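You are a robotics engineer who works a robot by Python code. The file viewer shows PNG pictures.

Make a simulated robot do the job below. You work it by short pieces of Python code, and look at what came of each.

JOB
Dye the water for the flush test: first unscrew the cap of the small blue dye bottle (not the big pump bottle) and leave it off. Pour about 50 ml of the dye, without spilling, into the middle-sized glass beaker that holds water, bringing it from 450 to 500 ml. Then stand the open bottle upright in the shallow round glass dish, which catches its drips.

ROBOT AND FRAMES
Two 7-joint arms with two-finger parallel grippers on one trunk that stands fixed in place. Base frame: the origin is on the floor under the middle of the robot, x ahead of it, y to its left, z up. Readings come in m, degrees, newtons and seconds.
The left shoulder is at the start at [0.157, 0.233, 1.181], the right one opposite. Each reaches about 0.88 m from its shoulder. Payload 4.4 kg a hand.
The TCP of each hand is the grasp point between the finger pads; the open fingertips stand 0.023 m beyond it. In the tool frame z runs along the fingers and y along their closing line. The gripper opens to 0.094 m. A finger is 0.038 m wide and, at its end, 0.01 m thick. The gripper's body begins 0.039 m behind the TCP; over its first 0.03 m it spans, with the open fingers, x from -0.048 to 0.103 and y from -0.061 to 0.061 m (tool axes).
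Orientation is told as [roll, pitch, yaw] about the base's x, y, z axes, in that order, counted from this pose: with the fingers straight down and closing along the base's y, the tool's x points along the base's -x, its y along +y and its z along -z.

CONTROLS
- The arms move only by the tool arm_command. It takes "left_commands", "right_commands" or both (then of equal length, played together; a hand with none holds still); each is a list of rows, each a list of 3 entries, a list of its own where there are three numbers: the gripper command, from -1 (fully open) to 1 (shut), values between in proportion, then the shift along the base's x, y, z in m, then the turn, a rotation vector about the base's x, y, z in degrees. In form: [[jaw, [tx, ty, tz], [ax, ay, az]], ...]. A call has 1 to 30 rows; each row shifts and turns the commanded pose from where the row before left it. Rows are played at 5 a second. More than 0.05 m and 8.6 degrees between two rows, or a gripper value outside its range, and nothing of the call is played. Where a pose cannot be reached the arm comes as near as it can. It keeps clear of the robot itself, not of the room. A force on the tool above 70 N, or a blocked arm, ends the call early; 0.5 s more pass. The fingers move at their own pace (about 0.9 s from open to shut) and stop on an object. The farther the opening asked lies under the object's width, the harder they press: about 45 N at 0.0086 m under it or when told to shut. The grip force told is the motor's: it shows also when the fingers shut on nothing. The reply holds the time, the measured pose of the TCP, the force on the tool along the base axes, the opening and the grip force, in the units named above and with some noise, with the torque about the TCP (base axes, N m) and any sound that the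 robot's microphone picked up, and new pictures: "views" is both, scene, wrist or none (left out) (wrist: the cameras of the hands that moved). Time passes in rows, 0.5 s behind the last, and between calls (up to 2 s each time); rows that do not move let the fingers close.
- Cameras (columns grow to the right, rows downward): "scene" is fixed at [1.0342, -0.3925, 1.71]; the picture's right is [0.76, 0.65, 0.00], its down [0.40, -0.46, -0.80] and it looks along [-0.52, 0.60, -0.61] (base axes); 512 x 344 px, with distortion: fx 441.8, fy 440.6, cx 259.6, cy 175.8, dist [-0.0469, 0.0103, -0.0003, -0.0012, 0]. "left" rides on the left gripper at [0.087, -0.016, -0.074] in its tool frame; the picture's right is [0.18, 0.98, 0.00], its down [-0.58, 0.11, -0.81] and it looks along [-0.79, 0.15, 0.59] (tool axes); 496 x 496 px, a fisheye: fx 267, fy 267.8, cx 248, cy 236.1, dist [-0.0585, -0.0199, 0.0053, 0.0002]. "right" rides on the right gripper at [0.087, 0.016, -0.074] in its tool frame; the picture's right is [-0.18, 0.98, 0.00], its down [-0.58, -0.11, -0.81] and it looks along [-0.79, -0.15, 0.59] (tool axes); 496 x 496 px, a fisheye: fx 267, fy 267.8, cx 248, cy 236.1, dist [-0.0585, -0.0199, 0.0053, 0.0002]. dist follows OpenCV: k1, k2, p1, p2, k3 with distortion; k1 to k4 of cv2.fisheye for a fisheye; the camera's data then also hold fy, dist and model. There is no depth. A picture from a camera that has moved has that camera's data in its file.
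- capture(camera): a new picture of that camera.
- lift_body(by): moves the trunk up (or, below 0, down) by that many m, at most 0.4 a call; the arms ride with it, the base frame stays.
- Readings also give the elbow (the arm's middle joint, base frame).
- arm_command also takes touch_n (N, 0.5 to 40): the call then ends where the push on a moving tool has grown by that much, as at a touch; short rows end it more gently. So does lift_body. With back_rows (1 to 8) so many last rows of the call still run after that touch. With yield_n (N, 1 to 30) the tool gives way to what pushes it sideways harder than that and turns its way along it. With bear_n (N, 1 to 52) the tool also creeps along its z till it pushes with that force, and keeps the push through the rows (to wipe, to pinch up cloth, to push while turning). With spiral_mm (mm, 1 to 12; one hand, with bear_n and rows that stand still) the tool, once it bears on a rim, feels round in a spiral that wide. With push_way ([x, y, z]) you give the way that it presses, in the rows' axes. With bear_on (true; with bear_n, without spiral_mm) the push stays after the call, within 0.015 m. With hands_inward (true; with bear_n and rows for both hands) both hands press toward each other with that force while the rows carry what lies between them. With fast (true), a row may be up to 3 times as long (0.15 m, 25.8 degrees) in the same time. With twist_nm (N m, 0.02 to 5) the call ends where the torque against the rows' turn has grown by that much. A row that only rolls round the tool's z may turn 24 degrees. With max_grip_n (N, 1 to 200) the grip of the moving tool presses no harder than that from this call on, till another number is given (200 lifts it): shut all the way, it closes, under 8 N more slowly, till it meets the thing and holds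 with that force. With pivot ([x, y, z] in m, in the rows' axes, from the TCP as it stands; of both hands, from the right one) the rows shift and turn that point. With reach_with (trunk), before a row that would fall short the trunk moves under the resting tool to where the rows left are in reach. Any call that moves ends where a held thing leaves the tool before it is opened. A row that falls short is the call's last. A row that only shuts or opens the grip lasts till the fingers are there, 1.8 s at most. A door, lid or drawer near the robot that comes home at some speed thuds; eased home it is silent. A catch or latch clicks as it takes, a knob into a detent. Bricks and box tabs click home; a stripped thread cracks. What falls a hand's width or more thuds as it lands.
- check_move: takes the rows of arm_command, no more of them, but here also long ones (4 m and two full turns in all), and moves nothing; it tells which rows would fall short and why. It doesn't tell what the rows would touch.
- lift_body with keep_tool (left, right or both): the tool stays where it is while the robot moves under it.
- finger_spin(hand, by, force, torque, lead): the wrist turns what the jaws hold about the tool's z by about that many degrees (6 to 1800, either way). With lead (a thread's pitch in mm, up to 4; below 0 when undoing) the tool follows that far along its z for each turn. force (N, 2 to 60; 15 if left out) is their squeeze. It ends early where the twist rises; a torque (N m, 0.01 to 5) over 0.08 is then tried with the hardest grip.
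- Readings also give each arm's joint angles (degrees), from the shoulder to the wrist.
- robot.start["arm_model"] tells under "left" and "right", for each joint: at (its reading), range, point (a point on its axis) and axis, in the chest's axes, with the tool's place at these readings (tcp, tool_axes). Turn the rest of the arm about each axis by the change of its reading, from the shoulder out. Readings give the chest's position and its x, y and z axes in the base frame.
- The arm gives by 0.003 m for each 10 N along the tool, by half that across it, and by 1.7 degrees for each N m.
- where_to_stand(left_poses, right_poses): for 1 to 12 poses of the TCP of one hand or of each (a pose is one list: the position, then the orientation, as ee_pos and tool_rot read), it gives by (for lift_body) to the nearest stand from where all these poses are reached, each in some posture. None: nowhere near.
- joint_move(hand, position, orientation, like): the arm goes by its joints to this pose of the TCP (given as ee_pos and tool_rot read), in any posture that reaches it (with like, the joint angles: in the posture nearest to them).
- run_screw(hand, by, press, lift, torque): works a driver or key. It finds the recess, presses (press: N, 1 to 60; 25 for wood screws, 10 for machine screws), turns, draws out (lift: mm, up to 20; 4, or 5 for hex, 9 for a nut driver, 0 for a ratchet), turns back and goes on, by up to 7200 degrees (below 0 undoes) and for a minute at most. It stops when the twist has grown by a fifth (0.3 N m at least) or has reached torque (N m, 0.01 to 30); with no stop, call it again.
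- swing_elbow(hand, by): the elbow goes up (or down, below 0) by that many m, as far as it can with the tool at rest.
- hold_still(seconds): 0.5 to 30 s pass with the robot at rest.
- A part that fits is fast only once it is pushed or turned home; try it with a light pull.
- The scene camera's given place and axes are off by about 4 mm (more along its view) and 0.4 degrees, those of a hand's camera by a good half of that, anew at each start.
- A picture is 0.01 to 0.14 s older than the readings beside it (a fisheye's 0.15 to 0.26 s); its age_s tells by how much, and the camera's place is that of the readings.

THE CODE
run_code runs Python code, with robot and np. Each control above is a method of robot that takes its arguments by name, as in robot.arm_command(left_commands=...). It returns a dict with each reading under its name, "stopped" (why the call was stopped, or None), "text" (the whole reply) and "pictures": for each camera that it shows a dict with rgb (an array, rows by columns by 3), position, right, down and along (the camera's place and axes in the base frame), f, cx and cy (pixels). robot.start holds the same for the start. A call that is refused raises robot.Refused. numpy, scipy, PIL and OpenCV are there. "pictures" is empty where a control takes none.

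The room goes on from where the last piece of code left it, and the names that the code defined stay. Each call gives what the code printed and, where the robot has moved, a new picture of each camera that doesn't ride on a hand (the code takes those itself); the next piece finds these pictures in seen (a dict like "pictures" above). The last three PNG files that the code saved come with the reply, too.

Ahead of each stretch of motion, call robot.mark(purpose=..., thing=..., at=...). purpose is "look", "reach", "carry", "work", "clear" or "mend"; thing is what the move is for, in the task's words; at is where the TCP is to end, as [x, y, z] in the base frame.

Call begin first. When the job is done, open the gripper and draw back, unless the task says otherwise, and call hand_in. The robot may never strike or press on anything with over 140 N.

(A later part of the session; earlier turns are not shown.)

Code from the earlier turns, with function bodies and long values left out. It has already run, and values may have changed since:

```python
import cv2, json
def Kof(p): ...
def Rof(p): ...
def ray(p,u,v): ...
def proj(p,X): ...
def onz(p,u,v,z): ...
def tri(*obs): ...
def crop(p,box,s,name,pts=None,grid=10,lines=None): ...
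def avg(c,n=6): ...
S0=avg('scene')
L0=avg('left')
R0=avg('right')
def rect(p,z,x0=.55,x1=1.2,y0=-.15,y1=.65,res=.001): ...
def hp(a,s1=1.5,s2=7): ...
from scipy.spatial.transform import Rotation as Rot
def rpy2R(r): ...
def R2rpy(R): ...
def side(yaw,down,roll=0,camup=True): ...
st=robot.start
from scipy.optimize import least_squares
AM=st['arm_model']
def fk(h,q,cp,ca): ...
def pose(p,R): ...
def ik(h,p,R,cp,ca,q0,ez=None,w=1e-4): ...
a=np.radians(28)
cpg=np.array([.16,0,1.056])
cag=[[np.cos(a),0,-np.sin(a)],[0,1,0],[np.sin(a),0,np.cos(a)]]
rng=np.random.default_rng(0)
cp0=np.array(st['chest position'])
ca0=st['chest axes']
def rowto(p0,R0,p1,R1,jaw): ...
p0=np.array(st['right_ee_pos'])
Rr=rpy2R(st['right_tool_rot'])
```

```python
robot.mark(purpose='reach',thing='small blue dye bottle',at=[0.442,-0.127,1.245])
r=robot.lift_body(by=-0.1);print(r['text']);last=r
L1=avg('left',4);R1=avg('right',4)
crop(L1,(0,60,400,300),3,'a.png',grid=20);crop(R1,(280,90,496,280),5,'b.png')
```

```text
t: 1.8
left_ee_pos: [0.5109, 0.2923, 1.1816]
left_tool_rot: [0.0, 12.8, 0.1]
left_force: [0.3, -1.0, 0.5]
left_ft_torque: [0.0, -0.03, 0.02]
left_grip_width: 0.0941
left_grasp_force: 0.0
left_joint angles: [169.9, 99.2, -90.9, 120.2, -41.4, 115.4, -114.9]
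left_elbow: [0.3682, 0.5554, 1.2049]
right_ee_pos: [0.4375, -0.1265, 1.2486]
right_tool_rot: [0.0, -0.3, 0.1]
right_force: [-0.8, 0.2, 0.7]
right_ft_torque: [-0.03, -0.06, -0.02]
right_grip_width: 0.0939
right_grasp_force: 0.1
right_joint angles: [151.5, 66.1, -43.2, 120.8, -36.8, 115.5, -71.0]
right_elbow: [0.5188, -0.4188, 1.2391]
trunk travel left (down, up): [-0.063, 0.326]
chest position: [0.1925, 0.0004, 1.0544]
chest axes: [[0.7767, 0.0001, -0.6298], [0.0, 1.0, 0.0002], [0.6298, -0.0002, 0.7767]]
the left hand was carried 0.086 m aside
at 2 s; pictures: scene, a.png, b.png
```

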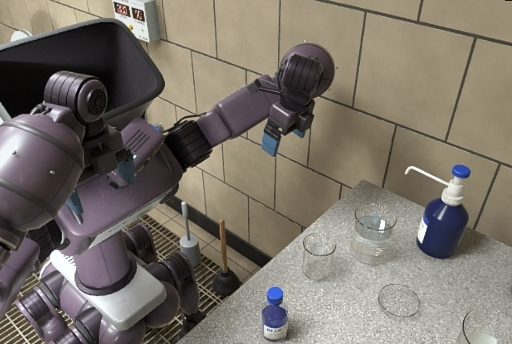

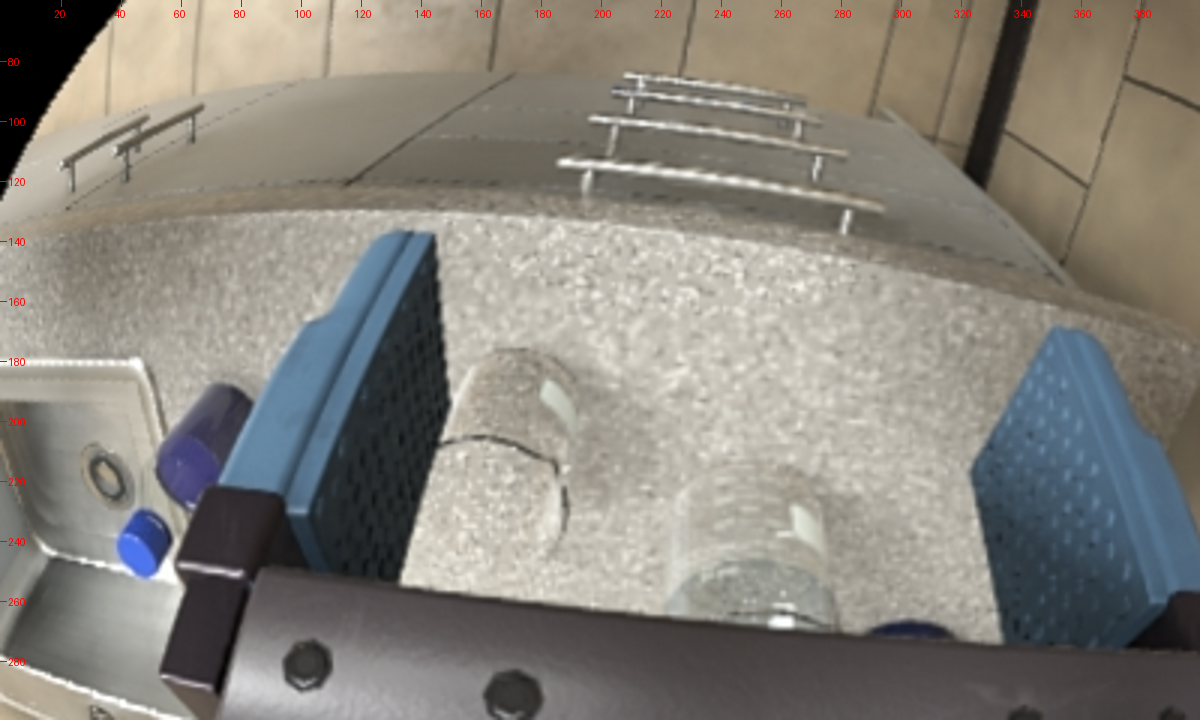

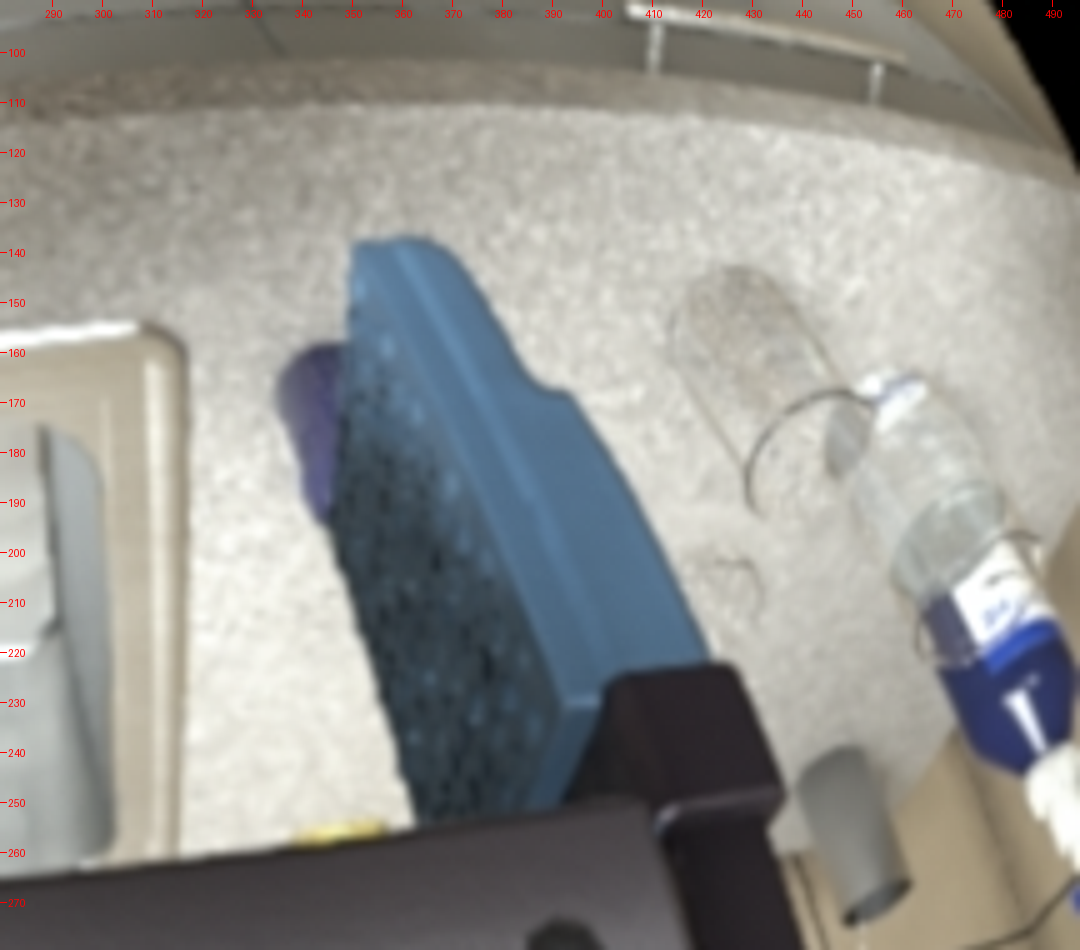

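```python
def chest(): return np.array(last['chest position']),last['chest axes']
def cur(h): return np.array(last[h+'_ee_pos']),rpy2R(last[h+'_tool_rot'])
cp,ca=chest()
for h in('left','right'):
    o=fk(h,last[h+'_joint angles'],cp,ca);print(o[0],o[2][[1,3,5]])
print('cap',tri((S0,274.6,292.2),(R0,345.5,174.5),(L1,45,244.5)))
for nm,p,R in [('grasp',[.705,.019,.962],side(35,6)),('pourL0',[.78,.28,1.06],side(35,6,-40)),('pourL',[.785,.283,1.06],side(35,6,-95)),('pourL20',[.77,.275,1.06],side(20,6,-95)),('pourR',[.675,.37,1.06],side(70,6,95)),('dish',[.87,.248,.963],side(45,6))]:
  for ez in (1.05,1.12,1.2):
    q,e,pts=ik('right',np.array(p),R,cp,ca,np.array([130,30,-91,80,-10,-40,-90.]),ez=ez)
    print(nm,q.round(0),round(e,4),pts[3])
for yaw in (-135,-90,-45,0,45,90):
    q,e,pts=ik('left',np.array([.711,.024,1.033]),rpy2R([0,0,yaw]),cp,ca,np.array(last['left_joint angles']),ez=1.17)
    print('L',yaw,q.round(0),round(e,4),pts[3])
def chain(h,wps,jaw=-1):
    p,R=cur(h);rows=[]
    for p1,R1_ in wps:
        rows.append(rowto(p,R,p1,R1_,jaw));p,R=np.array(p1),R1_
    return rows
print(robot.check_move(right_commands=chain('right',[([.63,-.035,.99],side(35,6)),([.705,.019,.962],side(35,6)),([.78,.28,1.07],side(35,6,-30)),([.785,.283,1.06],side(35,6,-100)),([.82,.26,1.07],side(40,6)),([.87,.248,.963],side(45,6))]))['text'])
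```

```text
[0.5109 0.2932 1.1825] [[0.2371 0.2324 1.0716]
 [0.3664 0.5581 1.2071]
 [0.5466 0.2932 1.3406]]
[ 0.4376 -0.126   1.2495] [[ 0.2408 -0.2323  1.0656]
 [ 0.5176 -0.4168  1.2404]
 [ 0.4369 -0.126   1.4115]]
cap (array([0.7088, 0.0198, 1.0341]), [0.005572253152674447, 0.004354832251770549, 0.004854891767838991])
grasp [119.  60. -86. 128.  -7. -60. -81.] 0.0 [ 0.5731 -0.413   1.05  ]
grasp [ 133.   59. -104.  128.  -10.  -62.  -66.] 0.0 [ 0.5785 -0.3904  1.1199]
grasp [ 150.   53. -123.  127.  -13.  -65.  -49.] 0.0 [ 0.5745 -0.3409  1.1998]
pourL0 [ 128.   19.  -72.   81.    6.  -59. -138.] 0.0 [ 0.6083 -0.148   1.0501]
pourL0 [ 139.   21.  -88.   82.   11.  -57. -123.] 0.0 [ 0.6027 -0.145   1.12  ]
pourL0 [ 154.   19. -108.   81.   17.  -53. -103.] 0.0 [ 0.5729 -0.1189  1.1999]
pourL [ 140.   20.  -90.   80.    5.  -60. -172.] 0.0 [ 0.6005 -0.1347  1.1174]
pourL [ 140.   20.  -91.   80.    5.  -60. -171.] 0.0 [ 0.5999 -0.1342  1.1201]
pourL [ 155.   17. -111.   80.   13.  -57. -152.] 0.0 [ 0.567 -0.103  1.2  ]
pourL20 [ 142.   15.  -91.   79.   11.  -78. -172.] 0.0 [ 0.589  -0.1036  1.126 ]
pourL20 [ 142.   15.  -91.   79.   11.  -78. -172.] 0.0 [ 0.589  -0.1036  1.126 ]
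pourL20 [ 156.   12. -110.   78.   25.  -73. -156.] 0.0 [ 0.5548 -0.0756  1.2   ]
pourR [129.  17. -75.  79.   3. -14.   0.] 0.0 [ 0.6044 -0.1326  1.0496]
pourR [140.  19. -90.  79. -29. -17.  48.] 0.0 [ 0.5978 -0.1266  1.1194]
pourR [ 155.   16. -111.   79.  -44.  -28.   84.] 0.0 [ 0.5644 -0.0961  1.1994]
dish [129.  24. -90.  67.  -6. -26. -74.] 0.0 [ 0.6135 -0.1744  1.05  ]
dish [ 141.   21. -113.   67.  -14.  -29.  -43.] 0.0 [ 0.6024 -0.1438  1.1197]
dish [ 157.    7. -147.   66.  -17.  -35.    0.] 0.0 [ 0.5514 -0.0574  1.1844]
L -135 [ 122.   41.  -48.  123.  -79.  115. -172.] 0.2475 [0.6133 0.2962 1.0536]
L -90 [ 120.   44.  -49.  105.  -87.  115. -172.] 0.0806 [0.6082 0.3214 1.0498]
L -45 [ 141.   53.  -81.   96.  -73.   93. -152.] 0.0 [0.5839 0.3459 1.1701]
L 0 [ 141.   53.  -81.   96.  -73.   93. -107.] 0.0 [0.5839 0.3459 1.1701]
L 45 [141.  53. -81.  96. -73.  93. -62.] 0.0 [0.5839 0.3459 1.1701]
L 90 [141.  53. -81.  96. -73.  93. -17.] 0.0 [0.5839 0.3459 1.1701]
right hand would fall short: row 1, 2, 3, 4, 5, 6 (row 1: joint 4 at its end (1 is at the shoulder); short by 0.092 m and 42.0 degrees; another posture of the arm reaches the last pose; with reach_with the robot looks for a place from which the rows are in reach)
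at 2 s; pictures: scene
```

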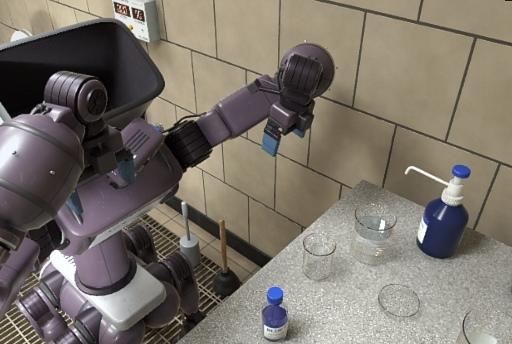

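```python
B=np.array([.711,.023]);yawG=40;Rg=side(yawG,6);dG=np.array([np.cos(np.radians(yawG)),np.sin(np.radians(yawG)),0])
pre=np.r_[B,.99]-.07*dG
qg,e,pts=ik('right',pre,Rg,cp,ca,np.array([130,60,-100,130,-10,-60,-70.]),ez=1.13);print(pre,qg,e,pts[3],pts[5])
q0=np.array(last['right_joint angles'])
for s in np.linspace(0,1,11):
    t,R,pts,_=fk('right',q0+(qg-q0)*s,cp,ca);print(round(s,1),t,R[:,2].round(2),pts[5],pts[3],t+R@[.1,.016,-.08])
```

```text
[ 0.6574 -0.022   0.99  ] [ 133.3539   69.7978 -101.2492  138.5731  -10.769   -56.969   -69.473 ] 9.001813896288942e-09 [ 0.5414 -0.4499  1.13  ] [ 0.5339 -0.1255  1.007 ]
0.0 [ 0.4376 -0.126   1.2495] [ 0. -0. -1.] [ 0.4369 -0.126   1.4115] [ 0.5176 -0.4168  1.2404] [ 0.3373 -0.1099  1.329 ]
0.1 [ 0.432  -0.081   1.2205] [-0.2   0.18 -0.96] [ 0.4636 -0.1096  1.3768] [ 0.5225 -0.4185  1.2303] [ 0.3506 -0.0772  1.3206]
0.2 [ 0.4294 -0.039   1.1995] [-0.36  0.36 -0.86] [ 0.4875 -0.0971  1.3391] [ 0.527  -0.4206  1.2199] [ 0.3695 -0.0482  1.3134]
0.3 [ 0.4339 -0.001   1.1845] [-0.46  0.54 -0.71] [ 0.5082 -0.0886  1.2988] [ 0.531  -0.423   1.2091] [ 0.3952 -0.0241  1.3053]
0.4 [0.4487 0.0314 1.1722] [-0.47  0.71 -0.52] [ 0.5251 -0.0839  1.2566] [ 0.5344 -0.4258  1.1981] [ 0.4275 -0.006   1.2939]
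0.5 [0.4746 0.0558 1.1587] [-0.39  0.86 -0.34] [ 0.5378 -0.083   1.2134] [ 0.5373 -0.4289  1.1869] [0.465  0.0046 1.2767]
0.6 [0.5103 0.0696 1.14  ] [-0.22  0.96 -0.18] [ 0.5461 -0.0856  1.1698] [ 0.5395 -0.4324  1.1755] [0.5049 0.0064 1.2524]
0.7 [0.552  0.07   1.1135] [ 0.01  1.   -0.08] [ 0.5498 -0.0915  1.1267] [ 0.541  -0.4363  1.1641] [ 0.5436 -0.0014  1.2206]
0.8 [0.5944 0.055  1.0782] [ 0.28  0.96 -0.04] [ 0.549  -0.1003  1.0847] [ 0.5419 -0.4405  1.1526] [ 0.577  -0.019   1.1825]
0.9 [0.6315 0.024  1.0359] [ 0.54  0.84 -0.05] [ 0.5436 -0.1118  1.0445] [ 0.542  -0.445   1.1412] [ 0.6016 -0.0454  1.1405]
1.0 [ 0.6574 -0.022   0.99  ] [ 0.76  0.64 -0.1 ] [ 0.5339 -0.1255  1.007 ] [ 0.5414 -0.4499  1.13  ] [ 0.6147 -0.0787  1.0978]
at 2 s; pictures: none, as the robot has not moved
```

```python
pre=np.r_[B,1.045]-.08*dG
qg,e,pts=ik('right',pre,Rg,cp,ca,np.array([130,60,-100,130,-10,-60,-70.]),ez=1.16);print(pre,qg,e)
robot.mark(purpose='reach',thing='small blue dye bottle',at=[float(v) for v in pre])
r=robot.joint_move(hand='right',position=[float(v) for v in pre],orientation=[float(v) for v in R2rpy(Rg)],like=[float(v) for v in qg]);last=r;print(r['text'])
R2=avg('right',4);crop(R2,(0,0,496,496),2,'a.png',grid=20)
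```

```text
[ 0.6497 -0.0284  1.045 ] [139.1968  73.9439 -97.373  140.9675  -0.1847 -54.3944 -73.4839] 2.442712397687555e-08
t: 6.9
left_ee_pos: [0.5142, 0.2926, 1.1774]
left_tool_rot: [-0.1, 13.2, 0.1]
left_force: [0.0, 0.0, -0.5]
left_ft_torque: [0.04, -0.03, 0.01]
left_grip_width: 0.0941
left_grasp_force: 0.1
left_joint angles: [169.7, 99.2, -91.0, 120.2, -41.5, 115.4, -114.9]
left_elbow: [0.3705, 0.5594, 1.2062]
right_ee_pos: [0.6499, -0.0289, 1.0441]
right_tool_rot: [-0.6, 84.0, -140.4]
right_force: [-0.2, 0.4, 0.1]
right_ft_torque: [0.03, -0.02, -0.01]
right_grip_width: 0.0939
right_grasp_force: 0.1
right_joint angles: [138.2, 74.3, -95.5, 141.3, 0.8, -54.4, -74.8]
right_elbow: [0.5237, -0.4684, 1.1512]
trunk travel left (down, up): [-0.063, 0.326]
chest position: [0.1954, 0.0004, 1.051]
chest axes: [[0.7729, 0.0, -0.6345], [0.0, 1.0, -0.0001], [0.6345, 0.0, 0.7729]]
at 7 s; pictures: scene, a.png
```

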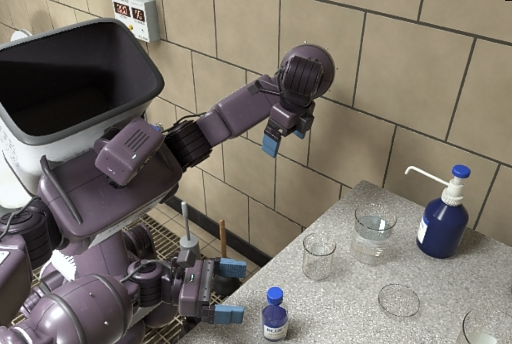

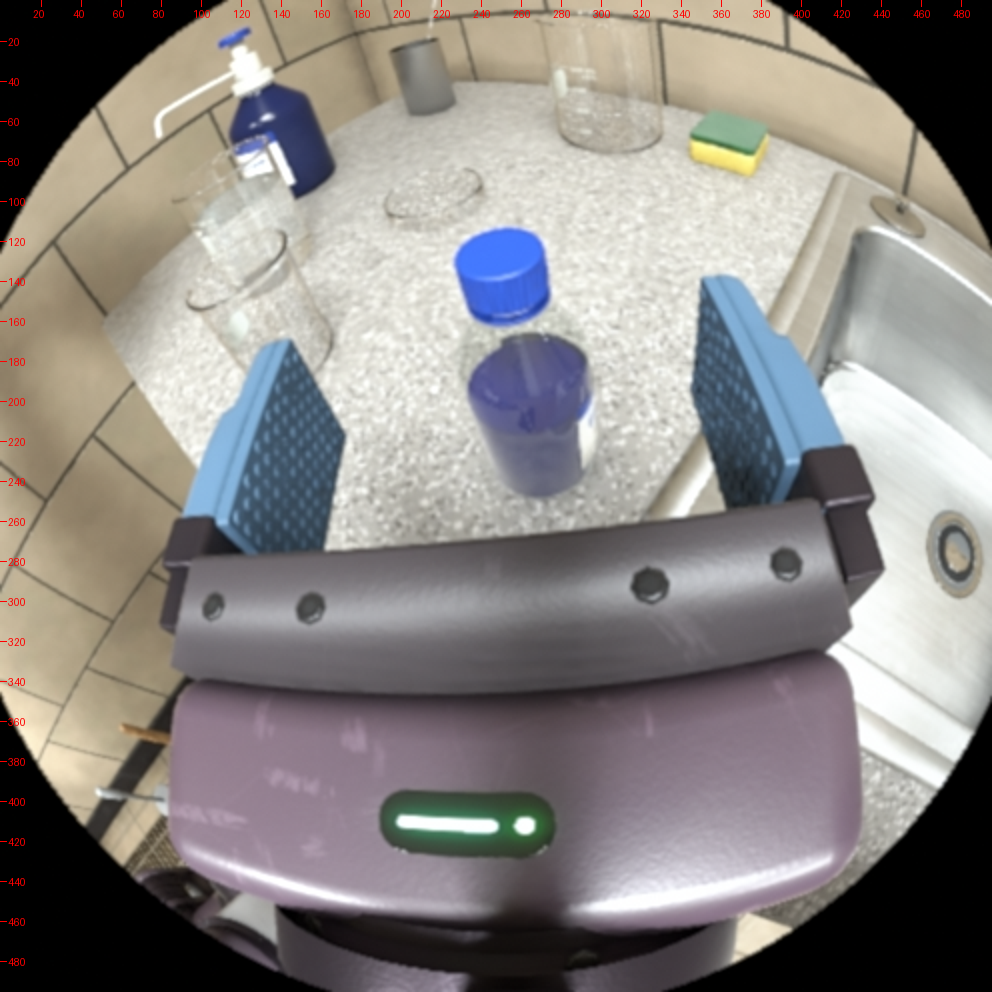

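```python
S2=avg('scene',6);L2=avg('left',4)
tipc=np.array([[.019,-.047,.023],[-.019,-.047,.023],[.019,.047,.023],[-.019,.047,.023]])
pr,Rr=cur('right');pl,Rl=cur('left');pr2,Rr2,pl2,Rl2=pr,Rr,pl,Rl
print(proj(R2,pr+tipc@Rr.T));print(proj(L2,pl+tipc@Rl.T))
def matches(A,Bp,z=.907,thr=.55,xs=np.arange(.62,1.05,.04),ys=np.arange(-.2,.58,.05)):
    out=[]
    for x in xs:
      for y in ys:
        ua=proj(A,[x,y,z])[0];ub=proj(Bp,[x,y,z])[0]
        if min(*ua,*ub)<10 or ua[0]>A['rgb'].shape[1]-10 or ua[1]>A['rgb'].shape[0]-10 or max(ub)>486: continue
        a=hp(rect(A,z,x-.025,x+.025,y-.025,y+.025),1.8,6);b=hp(rect(Bp,z,x-.04,x+.04,y-.04,y+.04),1.8,6)
        if not(1.0<a.std()<9 and 1.0<b.std()<9) or np.abs(a).max()>4.5*a.std(): continue
        m=cv2.matchTemplate(b,a,cv2.TM_CCOEFF_NORMED);_,mx,_,l=cv2.minMaxLoc(m)
        if mx<thr or min(l)<1 or l[0]>=m.shape[1]-1 or l[1]>=m.shape[0]-1: continue
        j,i=l;di=.5*(m[i-1,j]-m[i+1,j])/(m[i-1,j]-2*mx+m[i+1,j]);dj=.5*(m[i,j-1]-m[i,j+1])/(m[i,j-1]-2*mx+m[i,j+1])
        dx=(15-i-di)*.001;dy=(15-j-dj)*.001
        out.append((x,y,mx,dx,dy,ua,proj(Bp,[x+dx,y+dy,z])[0]))
    return out
IM=dict(S0=S0,L0=L0,R0=R0,L1=L1,R1=R1,R2=R2)
MM={}
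for a,b in [('S0','L0'),('S0','L1'),('S0','R2'),('L0','R0'),('L1','R1'),('L1','R2'),('L0','R2'),('R0','R2'),('L0','L1'),('R1','R2')]:
    MM[a,b]=m=matches(IM[a],IM[b]);print(a,b,len(m),[(round(k[0],2),round(k[1],2),round(k[3]*1e3,1),round(k[4]*1e3,1)) for k in [tuple(map(float,k[:5])) for k in m[::max(1,len(m)//6)]]])
crop(R2,(210,100,320,260),7,'a.png');crop(S2,(130,220,300,344),7,'b.png',proj(S2,pr+tipc@Rr.T));crop(R2,(70,50,260,190),6,'c.png')
```

```text
[[149.3437 173.135 ]
 [176.9368 221.0114]
 [346.276  143.7836]
 [341.6857 200.8839]]
[[148.0823 139.1163]
 [152.6667 197.5869]
 [347.1063 168.7156]
 [319.3323 217.7997]]
S0 L0 20 [(0.62, -0.05, -3.9, -2.2), (0.62, 0.15, -5.8, -0.6), (0.62, 0.4, -8.5, 2.8), (0.66, 0.15, -5.5, -0.6), (0.66, 0.55, -9.4, 5.7), (0.74, 0.55, -8.9, 6.0), (0.82, 0.2, -4.6, 1.0)]
S0 L1 8 [(0.62, -0.05, -5.1, -9.4), (0.62, -0.0, -5.5, -8.3), (0.62, 0.05, -6.2, -6.9), (0.62, 0.35, -9.2, 2.5), (0.62, 0.4, -9.6, 4.0), (0.62, 0.55, -11.9, 9.9), (0.66, 0.35, -8.2, 2.7), (0.66, 0.4, -8.3, 4.1)]
S0 R2 16 [(0.62, 0.35, -6.4, 13.1), (0.74, 0.15, -2.4, 5.6), (0.78, 0.2, -1.8, 6.9), (0.78, 0.3, -2.2, 10.5), (0.82, 0.25, -1.8, 7.6), (0.86, 0.35, -0.7, 11.0), (0.9, 0.35, 0.1, 10.8), (0.94, 0.35, -0.0, 10.3)]
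L0 R0 37 [(0.62, -0.2, -4.3, 3.5), (0.62, 0.15, -3.3, 2.6), (0.62, 0.45, -2.4, 0.7), (0.66, 0.15, -3.7, 2.5), (0.66, 0.55, -2.6, -0.5), (0.74, 0.5, -3.9, -1.0), (0.98, 0.4, -5.3, 0.0)]
L1 R1 14 [(0.62, -0.15, -3.2, 14.2), (0.62, -0.0, -3.5, 13.7), (0.62, 0.25, -3.1, 13.4), (0.62, 0.35, -2.5, 13.2), (0.62, 0.45, -2.3, 12.0), (0.66, 0.3, -3.2, 13.4), (0.66, 0.4, -2.6, 13.6)]
L1 R2 5 [(0.62, 0.25, 2.6, 10.2), (0.62, 0.3, 2.6, 10.2), (0.62, 0.35, 2.9, 10.6), (0.62, 0.4, 2.8, 11.2), (0.62, 0.45, 3.1, 11.1)]
L0 R2 25 [(0.62, 0.25, 1.7, 8.4), (0.62, 0.45, 1.9, 13.1), (0.86, -0.15, -10.8, -3.5), (0.94, 0.3, 5.9, 6.2), (0.98, 0.3, 4.8, 6.9), (1.02, 0.15, 4.0, 5.0), (1.02, 0.4, 5.9, 8.0)]
R0 R2 22 [(0.62, 0.25, 5.1, 6.1), (0.62, 0.4, 4.8, 11.4), (0.66, 0.5, 5.9, 13.8), (0.78, 0.2, 8.7, -14.6), (0.9, 0.35, 10.9, 8.8), (0.98, -0.0, 9.9, 0.6), (0.98, 0.45, 12.3, 9.9), (1.02, 0.55, 13.1, 12.7)]
L0 L1 24 [(0.62, -0.15, -1.3, -8.0), (0.62, 0.25, -1.0, -1.7), (0.62, 0.45, -1.1, 1.9), (0.66, 0.4, 0.0, 1.2), (0.7, 0.35, 0.9, 0.5), (0.74, 0.35, 1.7, 4.7)]
R1 R2 18 [(0.62, 0.3, 5.3, -3.1), (0.62, 0.45, 5.6, -1.2), (0.9, 0.4, 3.5, -7.2), (0.94, 0.45, 2.7, -8.8), (0.98, 0.05, -1.0, -5.6), (1.02, 0.05, -1.8, -6.4)]
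at 7 s; pictures: a.png, b.png, c.png
```

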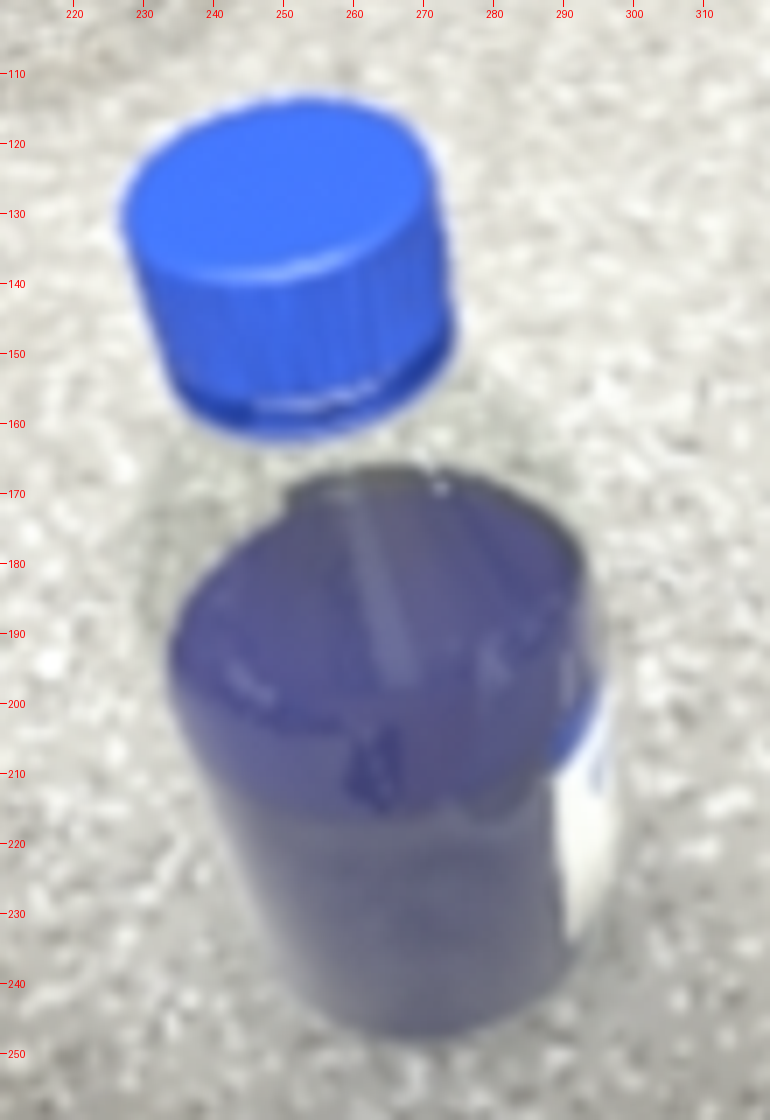

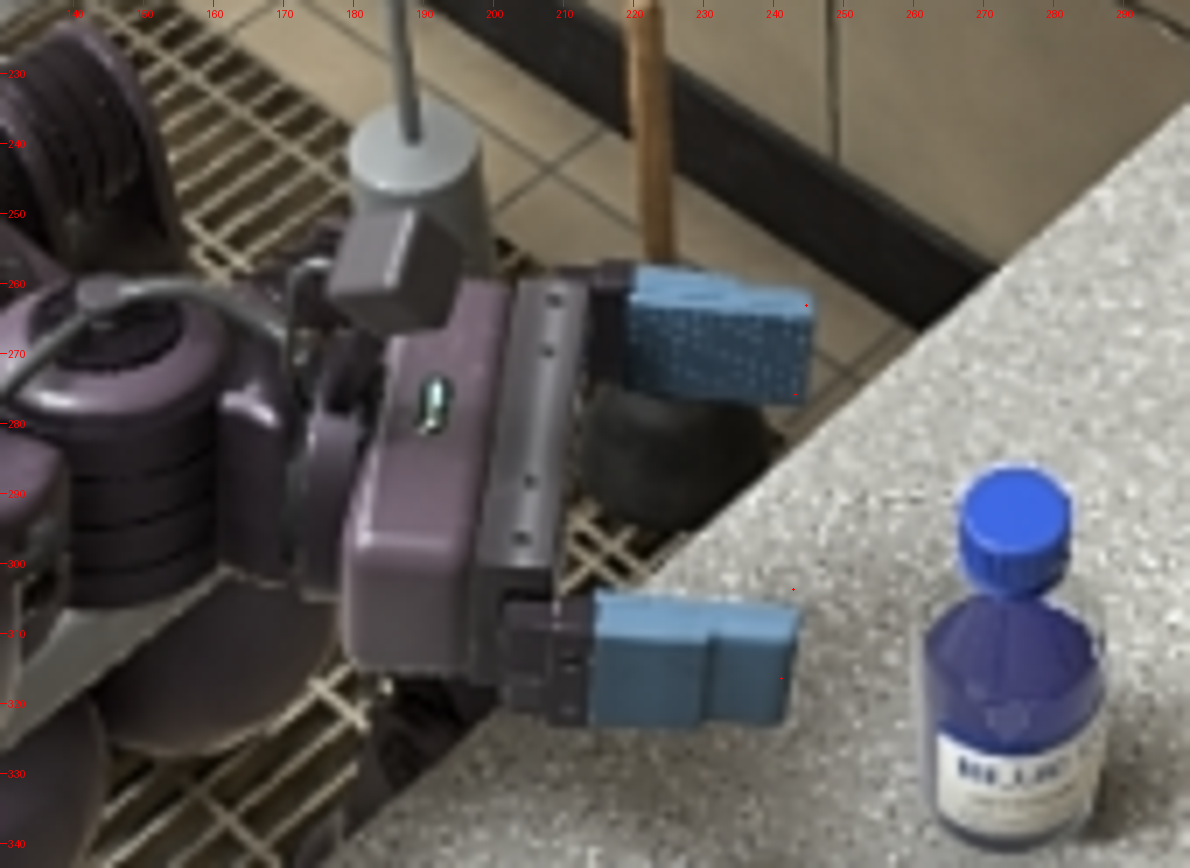

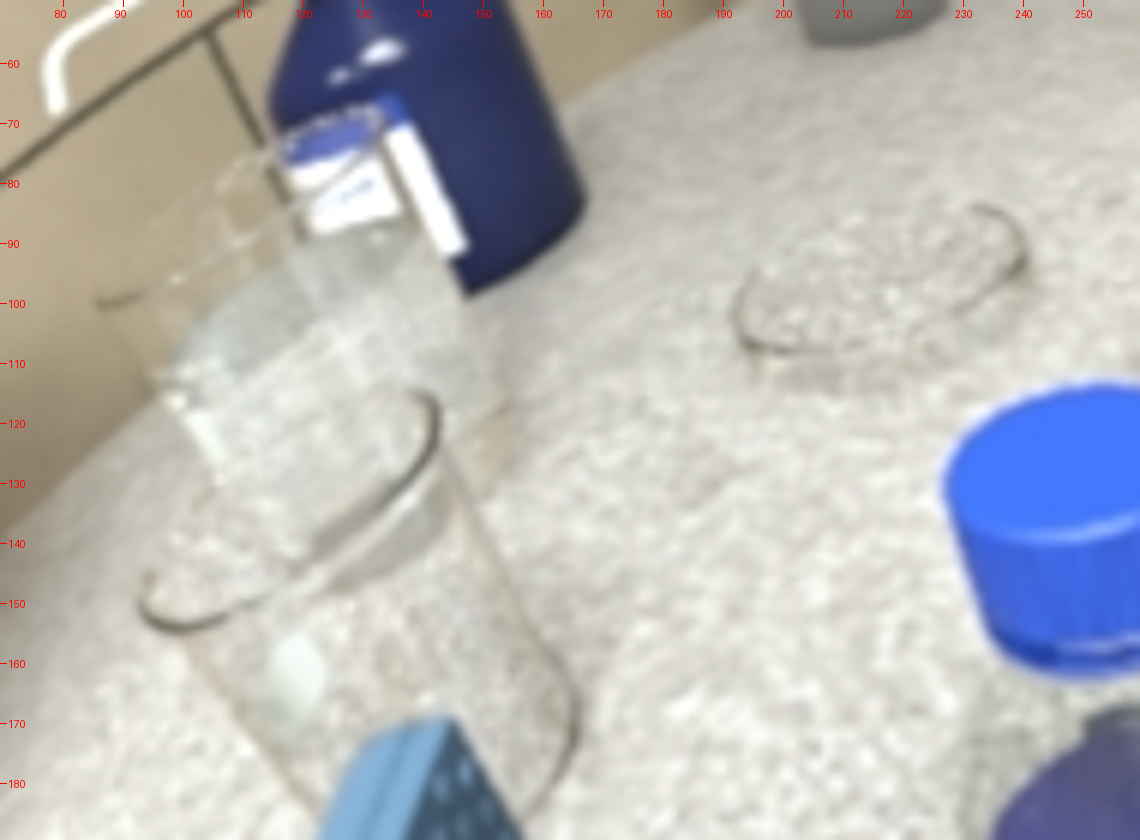

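```python
def corr(p,c):
    q=dict(p);R=Rof(p);U,_,V=np.linalg.svd(R);R=U@V
    q['position']=p['position']+np.array(c[:3])@R
    Rn=Rot.from_rotvec(c[3:]).as_matrix()@R;q['right'],q['down'],q['along']=Rn;return q
def camray(p,uv): return Rof(p)@ray(p,*uv)[1]
PM=[(a,b,np.array([camray(IM[a],k[5]) for k in m]),np.array([camray(IM[b],k[6]) for k in m])) for (a,b),m in MM.items()]
free=[[('S0',274.6,292.2),('R2',249,126.6),('L1',45,244.5)],[('S0',398.5,300),('L0',203.3,198.6),('R2',216.3,95.3)],[('S0',405,173.5),('R2',79,68),('R0',492.5,191.5),('L0',306,223.5)],[('S0',461,170),('R0',486,237),('R2',116,17)]]
names=list(IM)
def cams(x):
    return {n:corr(corr(IM[n],x[6*'SLR'.index(n[0]):][:6]),x[19+6*i:25+6*i]) for i,n in enumerate(names)}
tipR=np.array([[144.5,169.5],[172,217],[350.3,138],[345.3,193]]);tipL=np.array([[144.5,137.5],[150,194],[350.5,168],[323,215]])
def res(x):
    C=cams(x);z=x[18];e=[]
    for a,b,da,db in PM:
        d=da@Rof(C[a]);X=C[a]['position']+d*((z-C[a]['position'][2])/d[:,2:3])
        d2=db@Rof(C[b]);X2=C[b]['position']+d2*((z-C[b]['position'][2])/d2[:,2:3])
        e+=list(((X-X2)[:,:2]/.0008).ravel())
    for f in free:
        X,_=tri(*[(C[n],u,v) for n,u,v in f])
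        for n,u,v in f: e+=list((proj(C[n],X)[0]-[u,v])/.8)
    tc=np.array([[a*x[-3],b*x[-2],x[-1]] for a,b in[(1,-1),(-1,-1),(1,1),(-1,1)]])
    e+=list(((proj(corr(R2,x[12:18]),pr2+tc@Rr2.T)-tipR)/1.).ravel())
    e+=list(((proj(corr(L2,x[6:12]),pl2+tc@Rl2.T)-tipL)/1.).ravel())
    e+=list(((proj(C['S0'],pr2+tc[:3]@Rr2.T)-[[245.5,265],[244,277.5],[243.8,306.2]])/.5).ravel())
    sg=np.r_[[.004,.004,.007],[.007]*3,([.0023]*3+[.004]*3)*2]
    e+=list(x[:18]/sg)+list(x[19:-3]/np.tile([.0004]*3+[.001]*3,6))
    return np.array(e)
x0=np.r_[np.zeros(18),.907,np.zeros(36),.019,.047,.023]
s=least_squares(res,x0,loss='soft_l1',x_scale=.002);xb=s.x
print(xb[:18].reshape(3,6),xb[18],xb[19:-3].reshape(6,6),xb[-3:],np.median(abs(s.fun)),sep='\n')
C=cams(xb);CS,CL,CR=xb[:6],xb[6:12],xb[12:18]
for f in free: print(tri(*[(C[n],u,v) for n,u,v in f]))
```

```text
[[-0.0019  0.0059  0.0045 -0.0089  0.0025  0.0041]
 [-0.0001  0.0009  0.0053 -0.0021  0.0018 -0.0011]
 [ 0.      0.0021  0.0062 -0.0012 -0.0022  0.    ]]
0.9095846653158892
[[-0.      0.      0.     -0.0001  0.      0.0001]
 [ 0.0001 -0.     -0.0003  0.0002  0.0001  0.0001]
 [-0.0002  0.     -0.0001  0.001  -0.001  -0.0013]
 [ 0.     -0.0001  0.0051 -0.0005 -0.0001 -0.0002]
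 [ 0.0003  0.      0.0082 -0.0034  0.0034  0.0001]
 [-0.0008 -0.0003 -0.0036  0.     -0.0001  0.0032]]
[0.0176 0.047  0.0223]
0.2937068374780222
(array([0.7084, 0.0231, 1.0347]), [0.0008357416900424127, 0.0005651567962587239, 0.0004680466511180598])
(array([0.8697, 0.2532, 0.9215]), [0.0001422479182364784, 0.00048343514193651825, 0.0005001320120636498])
(array([0.7408, 0.4763, 1.0766]), [0.0011621819529355315, 0.0005805696418485653, 0.0006170305766719951, 0.00034219782166126163])
(array([0.8589, 0.4757, 1.1427]), [0.0008095283525409868, 0.002124373617906058, 0.001848666066868708])
at 7 s; pictures: none, as the robot has not moved
```

```python
R2b=avg('right',4);print(R2b['position']-R2['position'],R2b['along']-R2['along'],np.abs(R2b['rgb']-R2['rgb']).mean())
IM=dict(S0=S0,L0=L0,R0=R0,L1=L2,R1=R1,R2=R2b)
MM={}
for a,b in [('S0','L0'),('S0','L1'),('S0','R2'),('L0','R0'),('L1','R0'),('L1','R2'),('L0','R2'),('R0','R2'),('L0','L1'),('S0','R0')]:
    MM[a,b]=matches(IM[a],IM[b])
PM=[(a,b,np.array([camray(IM[a],k[5]) for k in m]),np.array([camray(IM[b],k[6]) for k in m])) for (a,b),m in MM.items() if m]
free[0]=free[0][:2]
nm_=sum(2*len(k[2]) for k in PM)
def res2(x):
    e=res(x);e[:nm_]=np.sign(e[:nm_])*np.sqrt(np.log1p(e[:nm_]**2));return e
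s=least_squares(res2,x0,x_scale=.002);xb=s.x
print(xb[:18].reshape(3,6),xb[18],xb[19:-3].reshape(6,6),xb[-3:],np.median(abs(s.fun)),s.fun[nm_:-54].round(1),sep='\n')
C=cams(xb);CS,CL,CR=xb[:6],xb[6:12],xb[12:18]
for f in free: print(tri(*[(C[n],u,v) for n,u,v in f]))
def circ(c,r,z,n=48):
    a=np.linspace(0,2*np.pi,n,endpoint=False);return np.c_[c[0]+r*np.cos(a),c[1]+r*np.sin(a),np.full(n,z)]
X,_=tri(*[(C[n],u,v) for n,u,v in free[0]]);ZC=xb[18]
m=np.r_[circ(X,.0155,X[2]),circ(X,.0155,X[2]-.021),circ(X,.026,ZC+.003),circ(X,.026,ZC+.075)]
crop(C['R2'],(210,100,320,260),7,'a.png',proj(C['R2'],m));crop(C['S0'],(255,280,300,344),14,'b.png',proj(C['S0'],m));crop(C['L1'],(25,175,100,270),9,'c.png',proj(C['L1'],m))
```

```text
[0. 0. 0.] [0. 0. 0.] 3.4316206398499824
[[-0.002   0.0054  0.0013 -0.009   0.002   0.0039]
 [-0.      0.0013  0.0028 -0.0015  0.0011 -0.0018]
 [-0.0003  0.0026  0.0033 -0.0005 -0.0026  0.0006]]
0.9084121519654972
[[-0.      0.0001  0.     -0.0002  0.      0.0001]
 [ 0.0005 -0.0001  0.0002 -0.0002 -0.001  -0.0003]
 [-0.0002  0.      0.0002  0.0005  0.0003 -0.0016]
 [-0.0001  0.      0.      0.      0.0008  0.0001]
 [ 0.      0.      0.      0.     -0.      0.    ]
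 [-0.0006 -0.0004 -0.0004 -0.001   0.0002  0.0022]]
[0.018  0.048  0.0225]
0.2691272572063788
[-0.2  0.4 -1.1 -0.7 -0.   0.1 -0.   0.2 -0.2  0.3  0.1 -0.6  0.1  0.2 -0.2  0.1 -0.  -0.2 -0.5 -0.1  0.1  0.9  0.2  0.7  1.6 -0.2  0.8 -0.9  0.1
  0.9  0.2  1.8 -0.4 -0.1 -0.9  0.2 -0.2 -0.3  0.3  0.3  1.  -1.   0.8 -1.6  0.3 -0.6]
(array([0.7088, 0.0237, 1.0339]), [0.0006671550681000907, 0.0006671550681001588])
(array([0.8707, 0.2546, 0.9203]), [0.00016003904392866998, 0.00047066240269087885, 0.00048642673084062525])
(array([0.7413, 0.4787, 1.0762]), [0.0011553271214064585, 0.0004639183168509738, 0.0008075053494922859, 0.0004184040159174241])
(array([0.86  , 0.4782, 1.1426]), [0.0007634550273752143, 0.0020505058944069875, 0.0018018440831599704])
at 7 s; pictures: a.png, b.png, c.png
```

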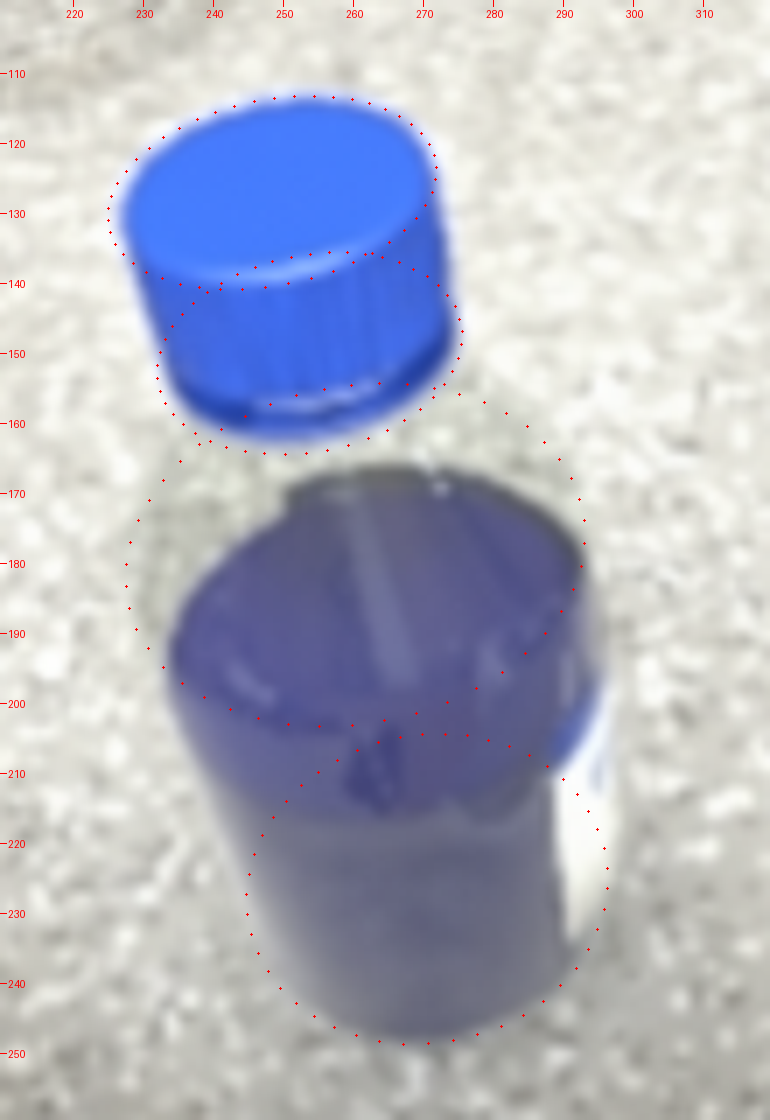

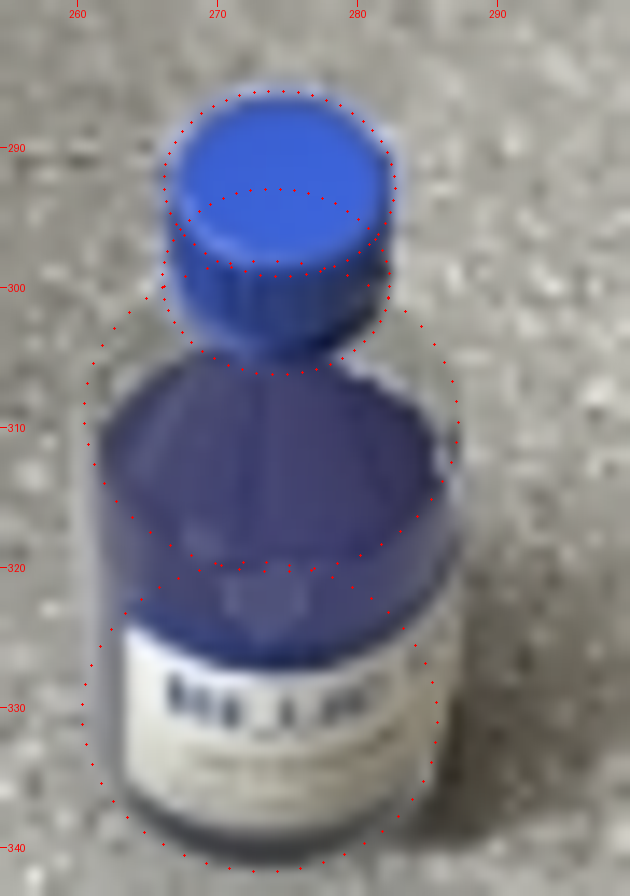

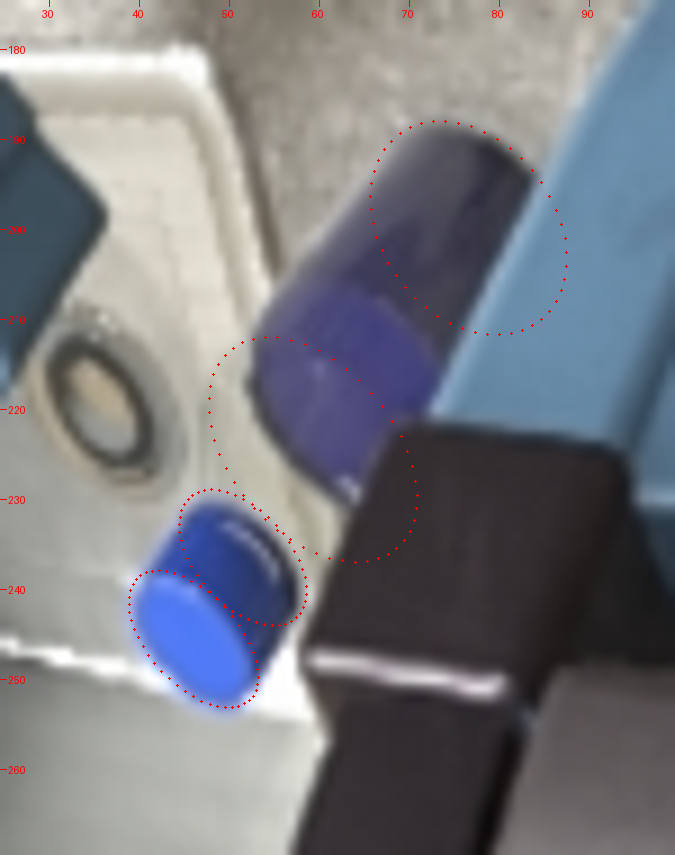

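```python
B=np.array([.709,.0235]);ZT=1.034
def jaw(w): return float(np.clip(1-2*w/.094,-1,1))
def ease(n):
    t=np.arange(1,n+1)/n;return t*t*(3-2*t)
def rows_from(h,poses,jaws,start=None):
    p,R=start if start else cur(h);rows=[]
    for i,(p1,R1_) in enumerate(poses):
        rows.append(rowto(p,R,p1,R1_,float(jaws[i] if hasattr(jaws,'__len__') else jaws)));p,R=np.array(p1),R1_
    return rows
def path(p0,R0_,p1,R1_,n,via=None):
    p0,p1=np.array(p0),np.array(p1);rv=Rot.from_matrix(R1_@R0_.T).as_rotvec();out=[]
    cps=[p0]+([np.array(v) for v in via] if via else [])+[p1]
    for s in ease(n):
        c=list(cps)
        while len(c)>1: c=[a+(b-a)*s for a,b in zip(c,c[1:])]
        out.append((c[0],Rot.from_rotvec(rv*s).as_matrix()@R0_))
    return out
G=np.r_[B,.962]-.006*dG
rr=rows_from('right',path(*cur('right'),G,Rg,13),-1)
YL=-40
ll=rows_from('left',path(*cur('left'),np.r_[B,1.075],rpy2R([0,0,YL]),13,via=[np.r_[B+[-.02,.04],1.17]]),jaw(.052))
print(max(np.linalg.norm(k[1]) for k in ll))
print(robot.check_move(left_commands=ll,right_commands=rr)['text'])
ex=[[0,[0,0,-.034],[0,0,0]]]+[[0,[0,0,0],[0,0,21]]]*15
print(robot.check_move(left_commands=ll+ex,right_commands=rr+[[0,[0,0,0],[0,0,0]]]*16)['text'])
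```

```text
0.0464021706033187
every row is in reach
every row is in reach
at 7 s; pictures: scene
```

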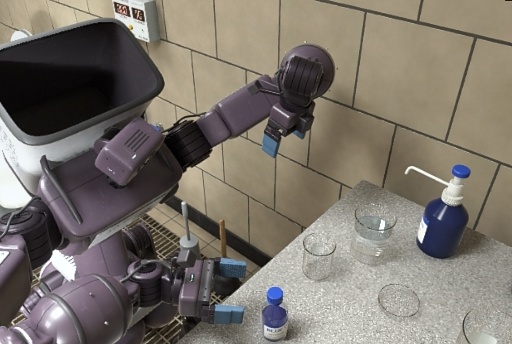

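```python
def go(**k):
    global last
    r=robot.arm_command(**k);last=r;print(r['text']);return r
def look(c,n=4): return corr(avg(c,n),dict(scene=CS,left=CL,right=CR)[c])
robot.mark(purpose='reach',thing='small blue dye bottle',at=[float(v) for v in G])
go(left_commands=ll,right_commands=rr)
R3=look('right');L3=look('left');S3=look('scene')
m=np.r_[circ(B,.015,ZT),circ(B,.015,ZT-.02),circ(B,.026,ZC+.003),circ(B,.026,ZC+.075)]
crop(R3,(60,0,440,300),3,'a.png',proj(R3,m),grid=20);crop(L3,(60,0,440,300),3,'b.png',proj(L3,m),grid=20);crop(S3,(130,150,360,344),5,'c.png')
```

```text
t: 10.1
left_ee_pos: [0.7092, 0.0249, 1.0737]
left_tool_rot: [-0.2, 0.3, -40.1]
left_force: [0.1, 0.2, -0.1]
left_ft_torque: [0.03, 0.01, 0.0]
left_grip_width: 0.0526
left_grasp_force: 0.1
left_joint angles: [145.7, 53.5, -80.7, 93.3, -69.5, 95.8, -147.6]
left_elbow: [0.5799, 0.3428, 1.1908]
right_ee_pos: [0.7044, 0.0206, 0.9628]
right_tool_rot: [-0.9, 84.0, -141.2]
right_force: [-0.9, -0.4, 0.2]
right_ft_torque: [0.0, 0.03, -0.01]
right_grip_width: 0.0939
right_grasp_force: 0.0
right_joint angles: [127.5, 61.5, -96.1, 127.6, -11.0, -54.7, -71.7]
right_elbow: [0.5768, -0.4102, 1.0922]
left joints allow a turn about the tool's z of: [20.0, -330.0]
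right joints allow a turn about the tool's z of: [310.0, -150.0]
trunk travel left (down, up): [-0.063, 0.326]
chest position: [0.195, 0.0002, 1.0513]
chest axes: [[0.7735, 0.0, -0.6338], [0.0, 1.0, 0.0001], [0.6338, -0.0001, 0.7735]]
at 10 s; pictures: scene, a.png, b.png, c.png
```

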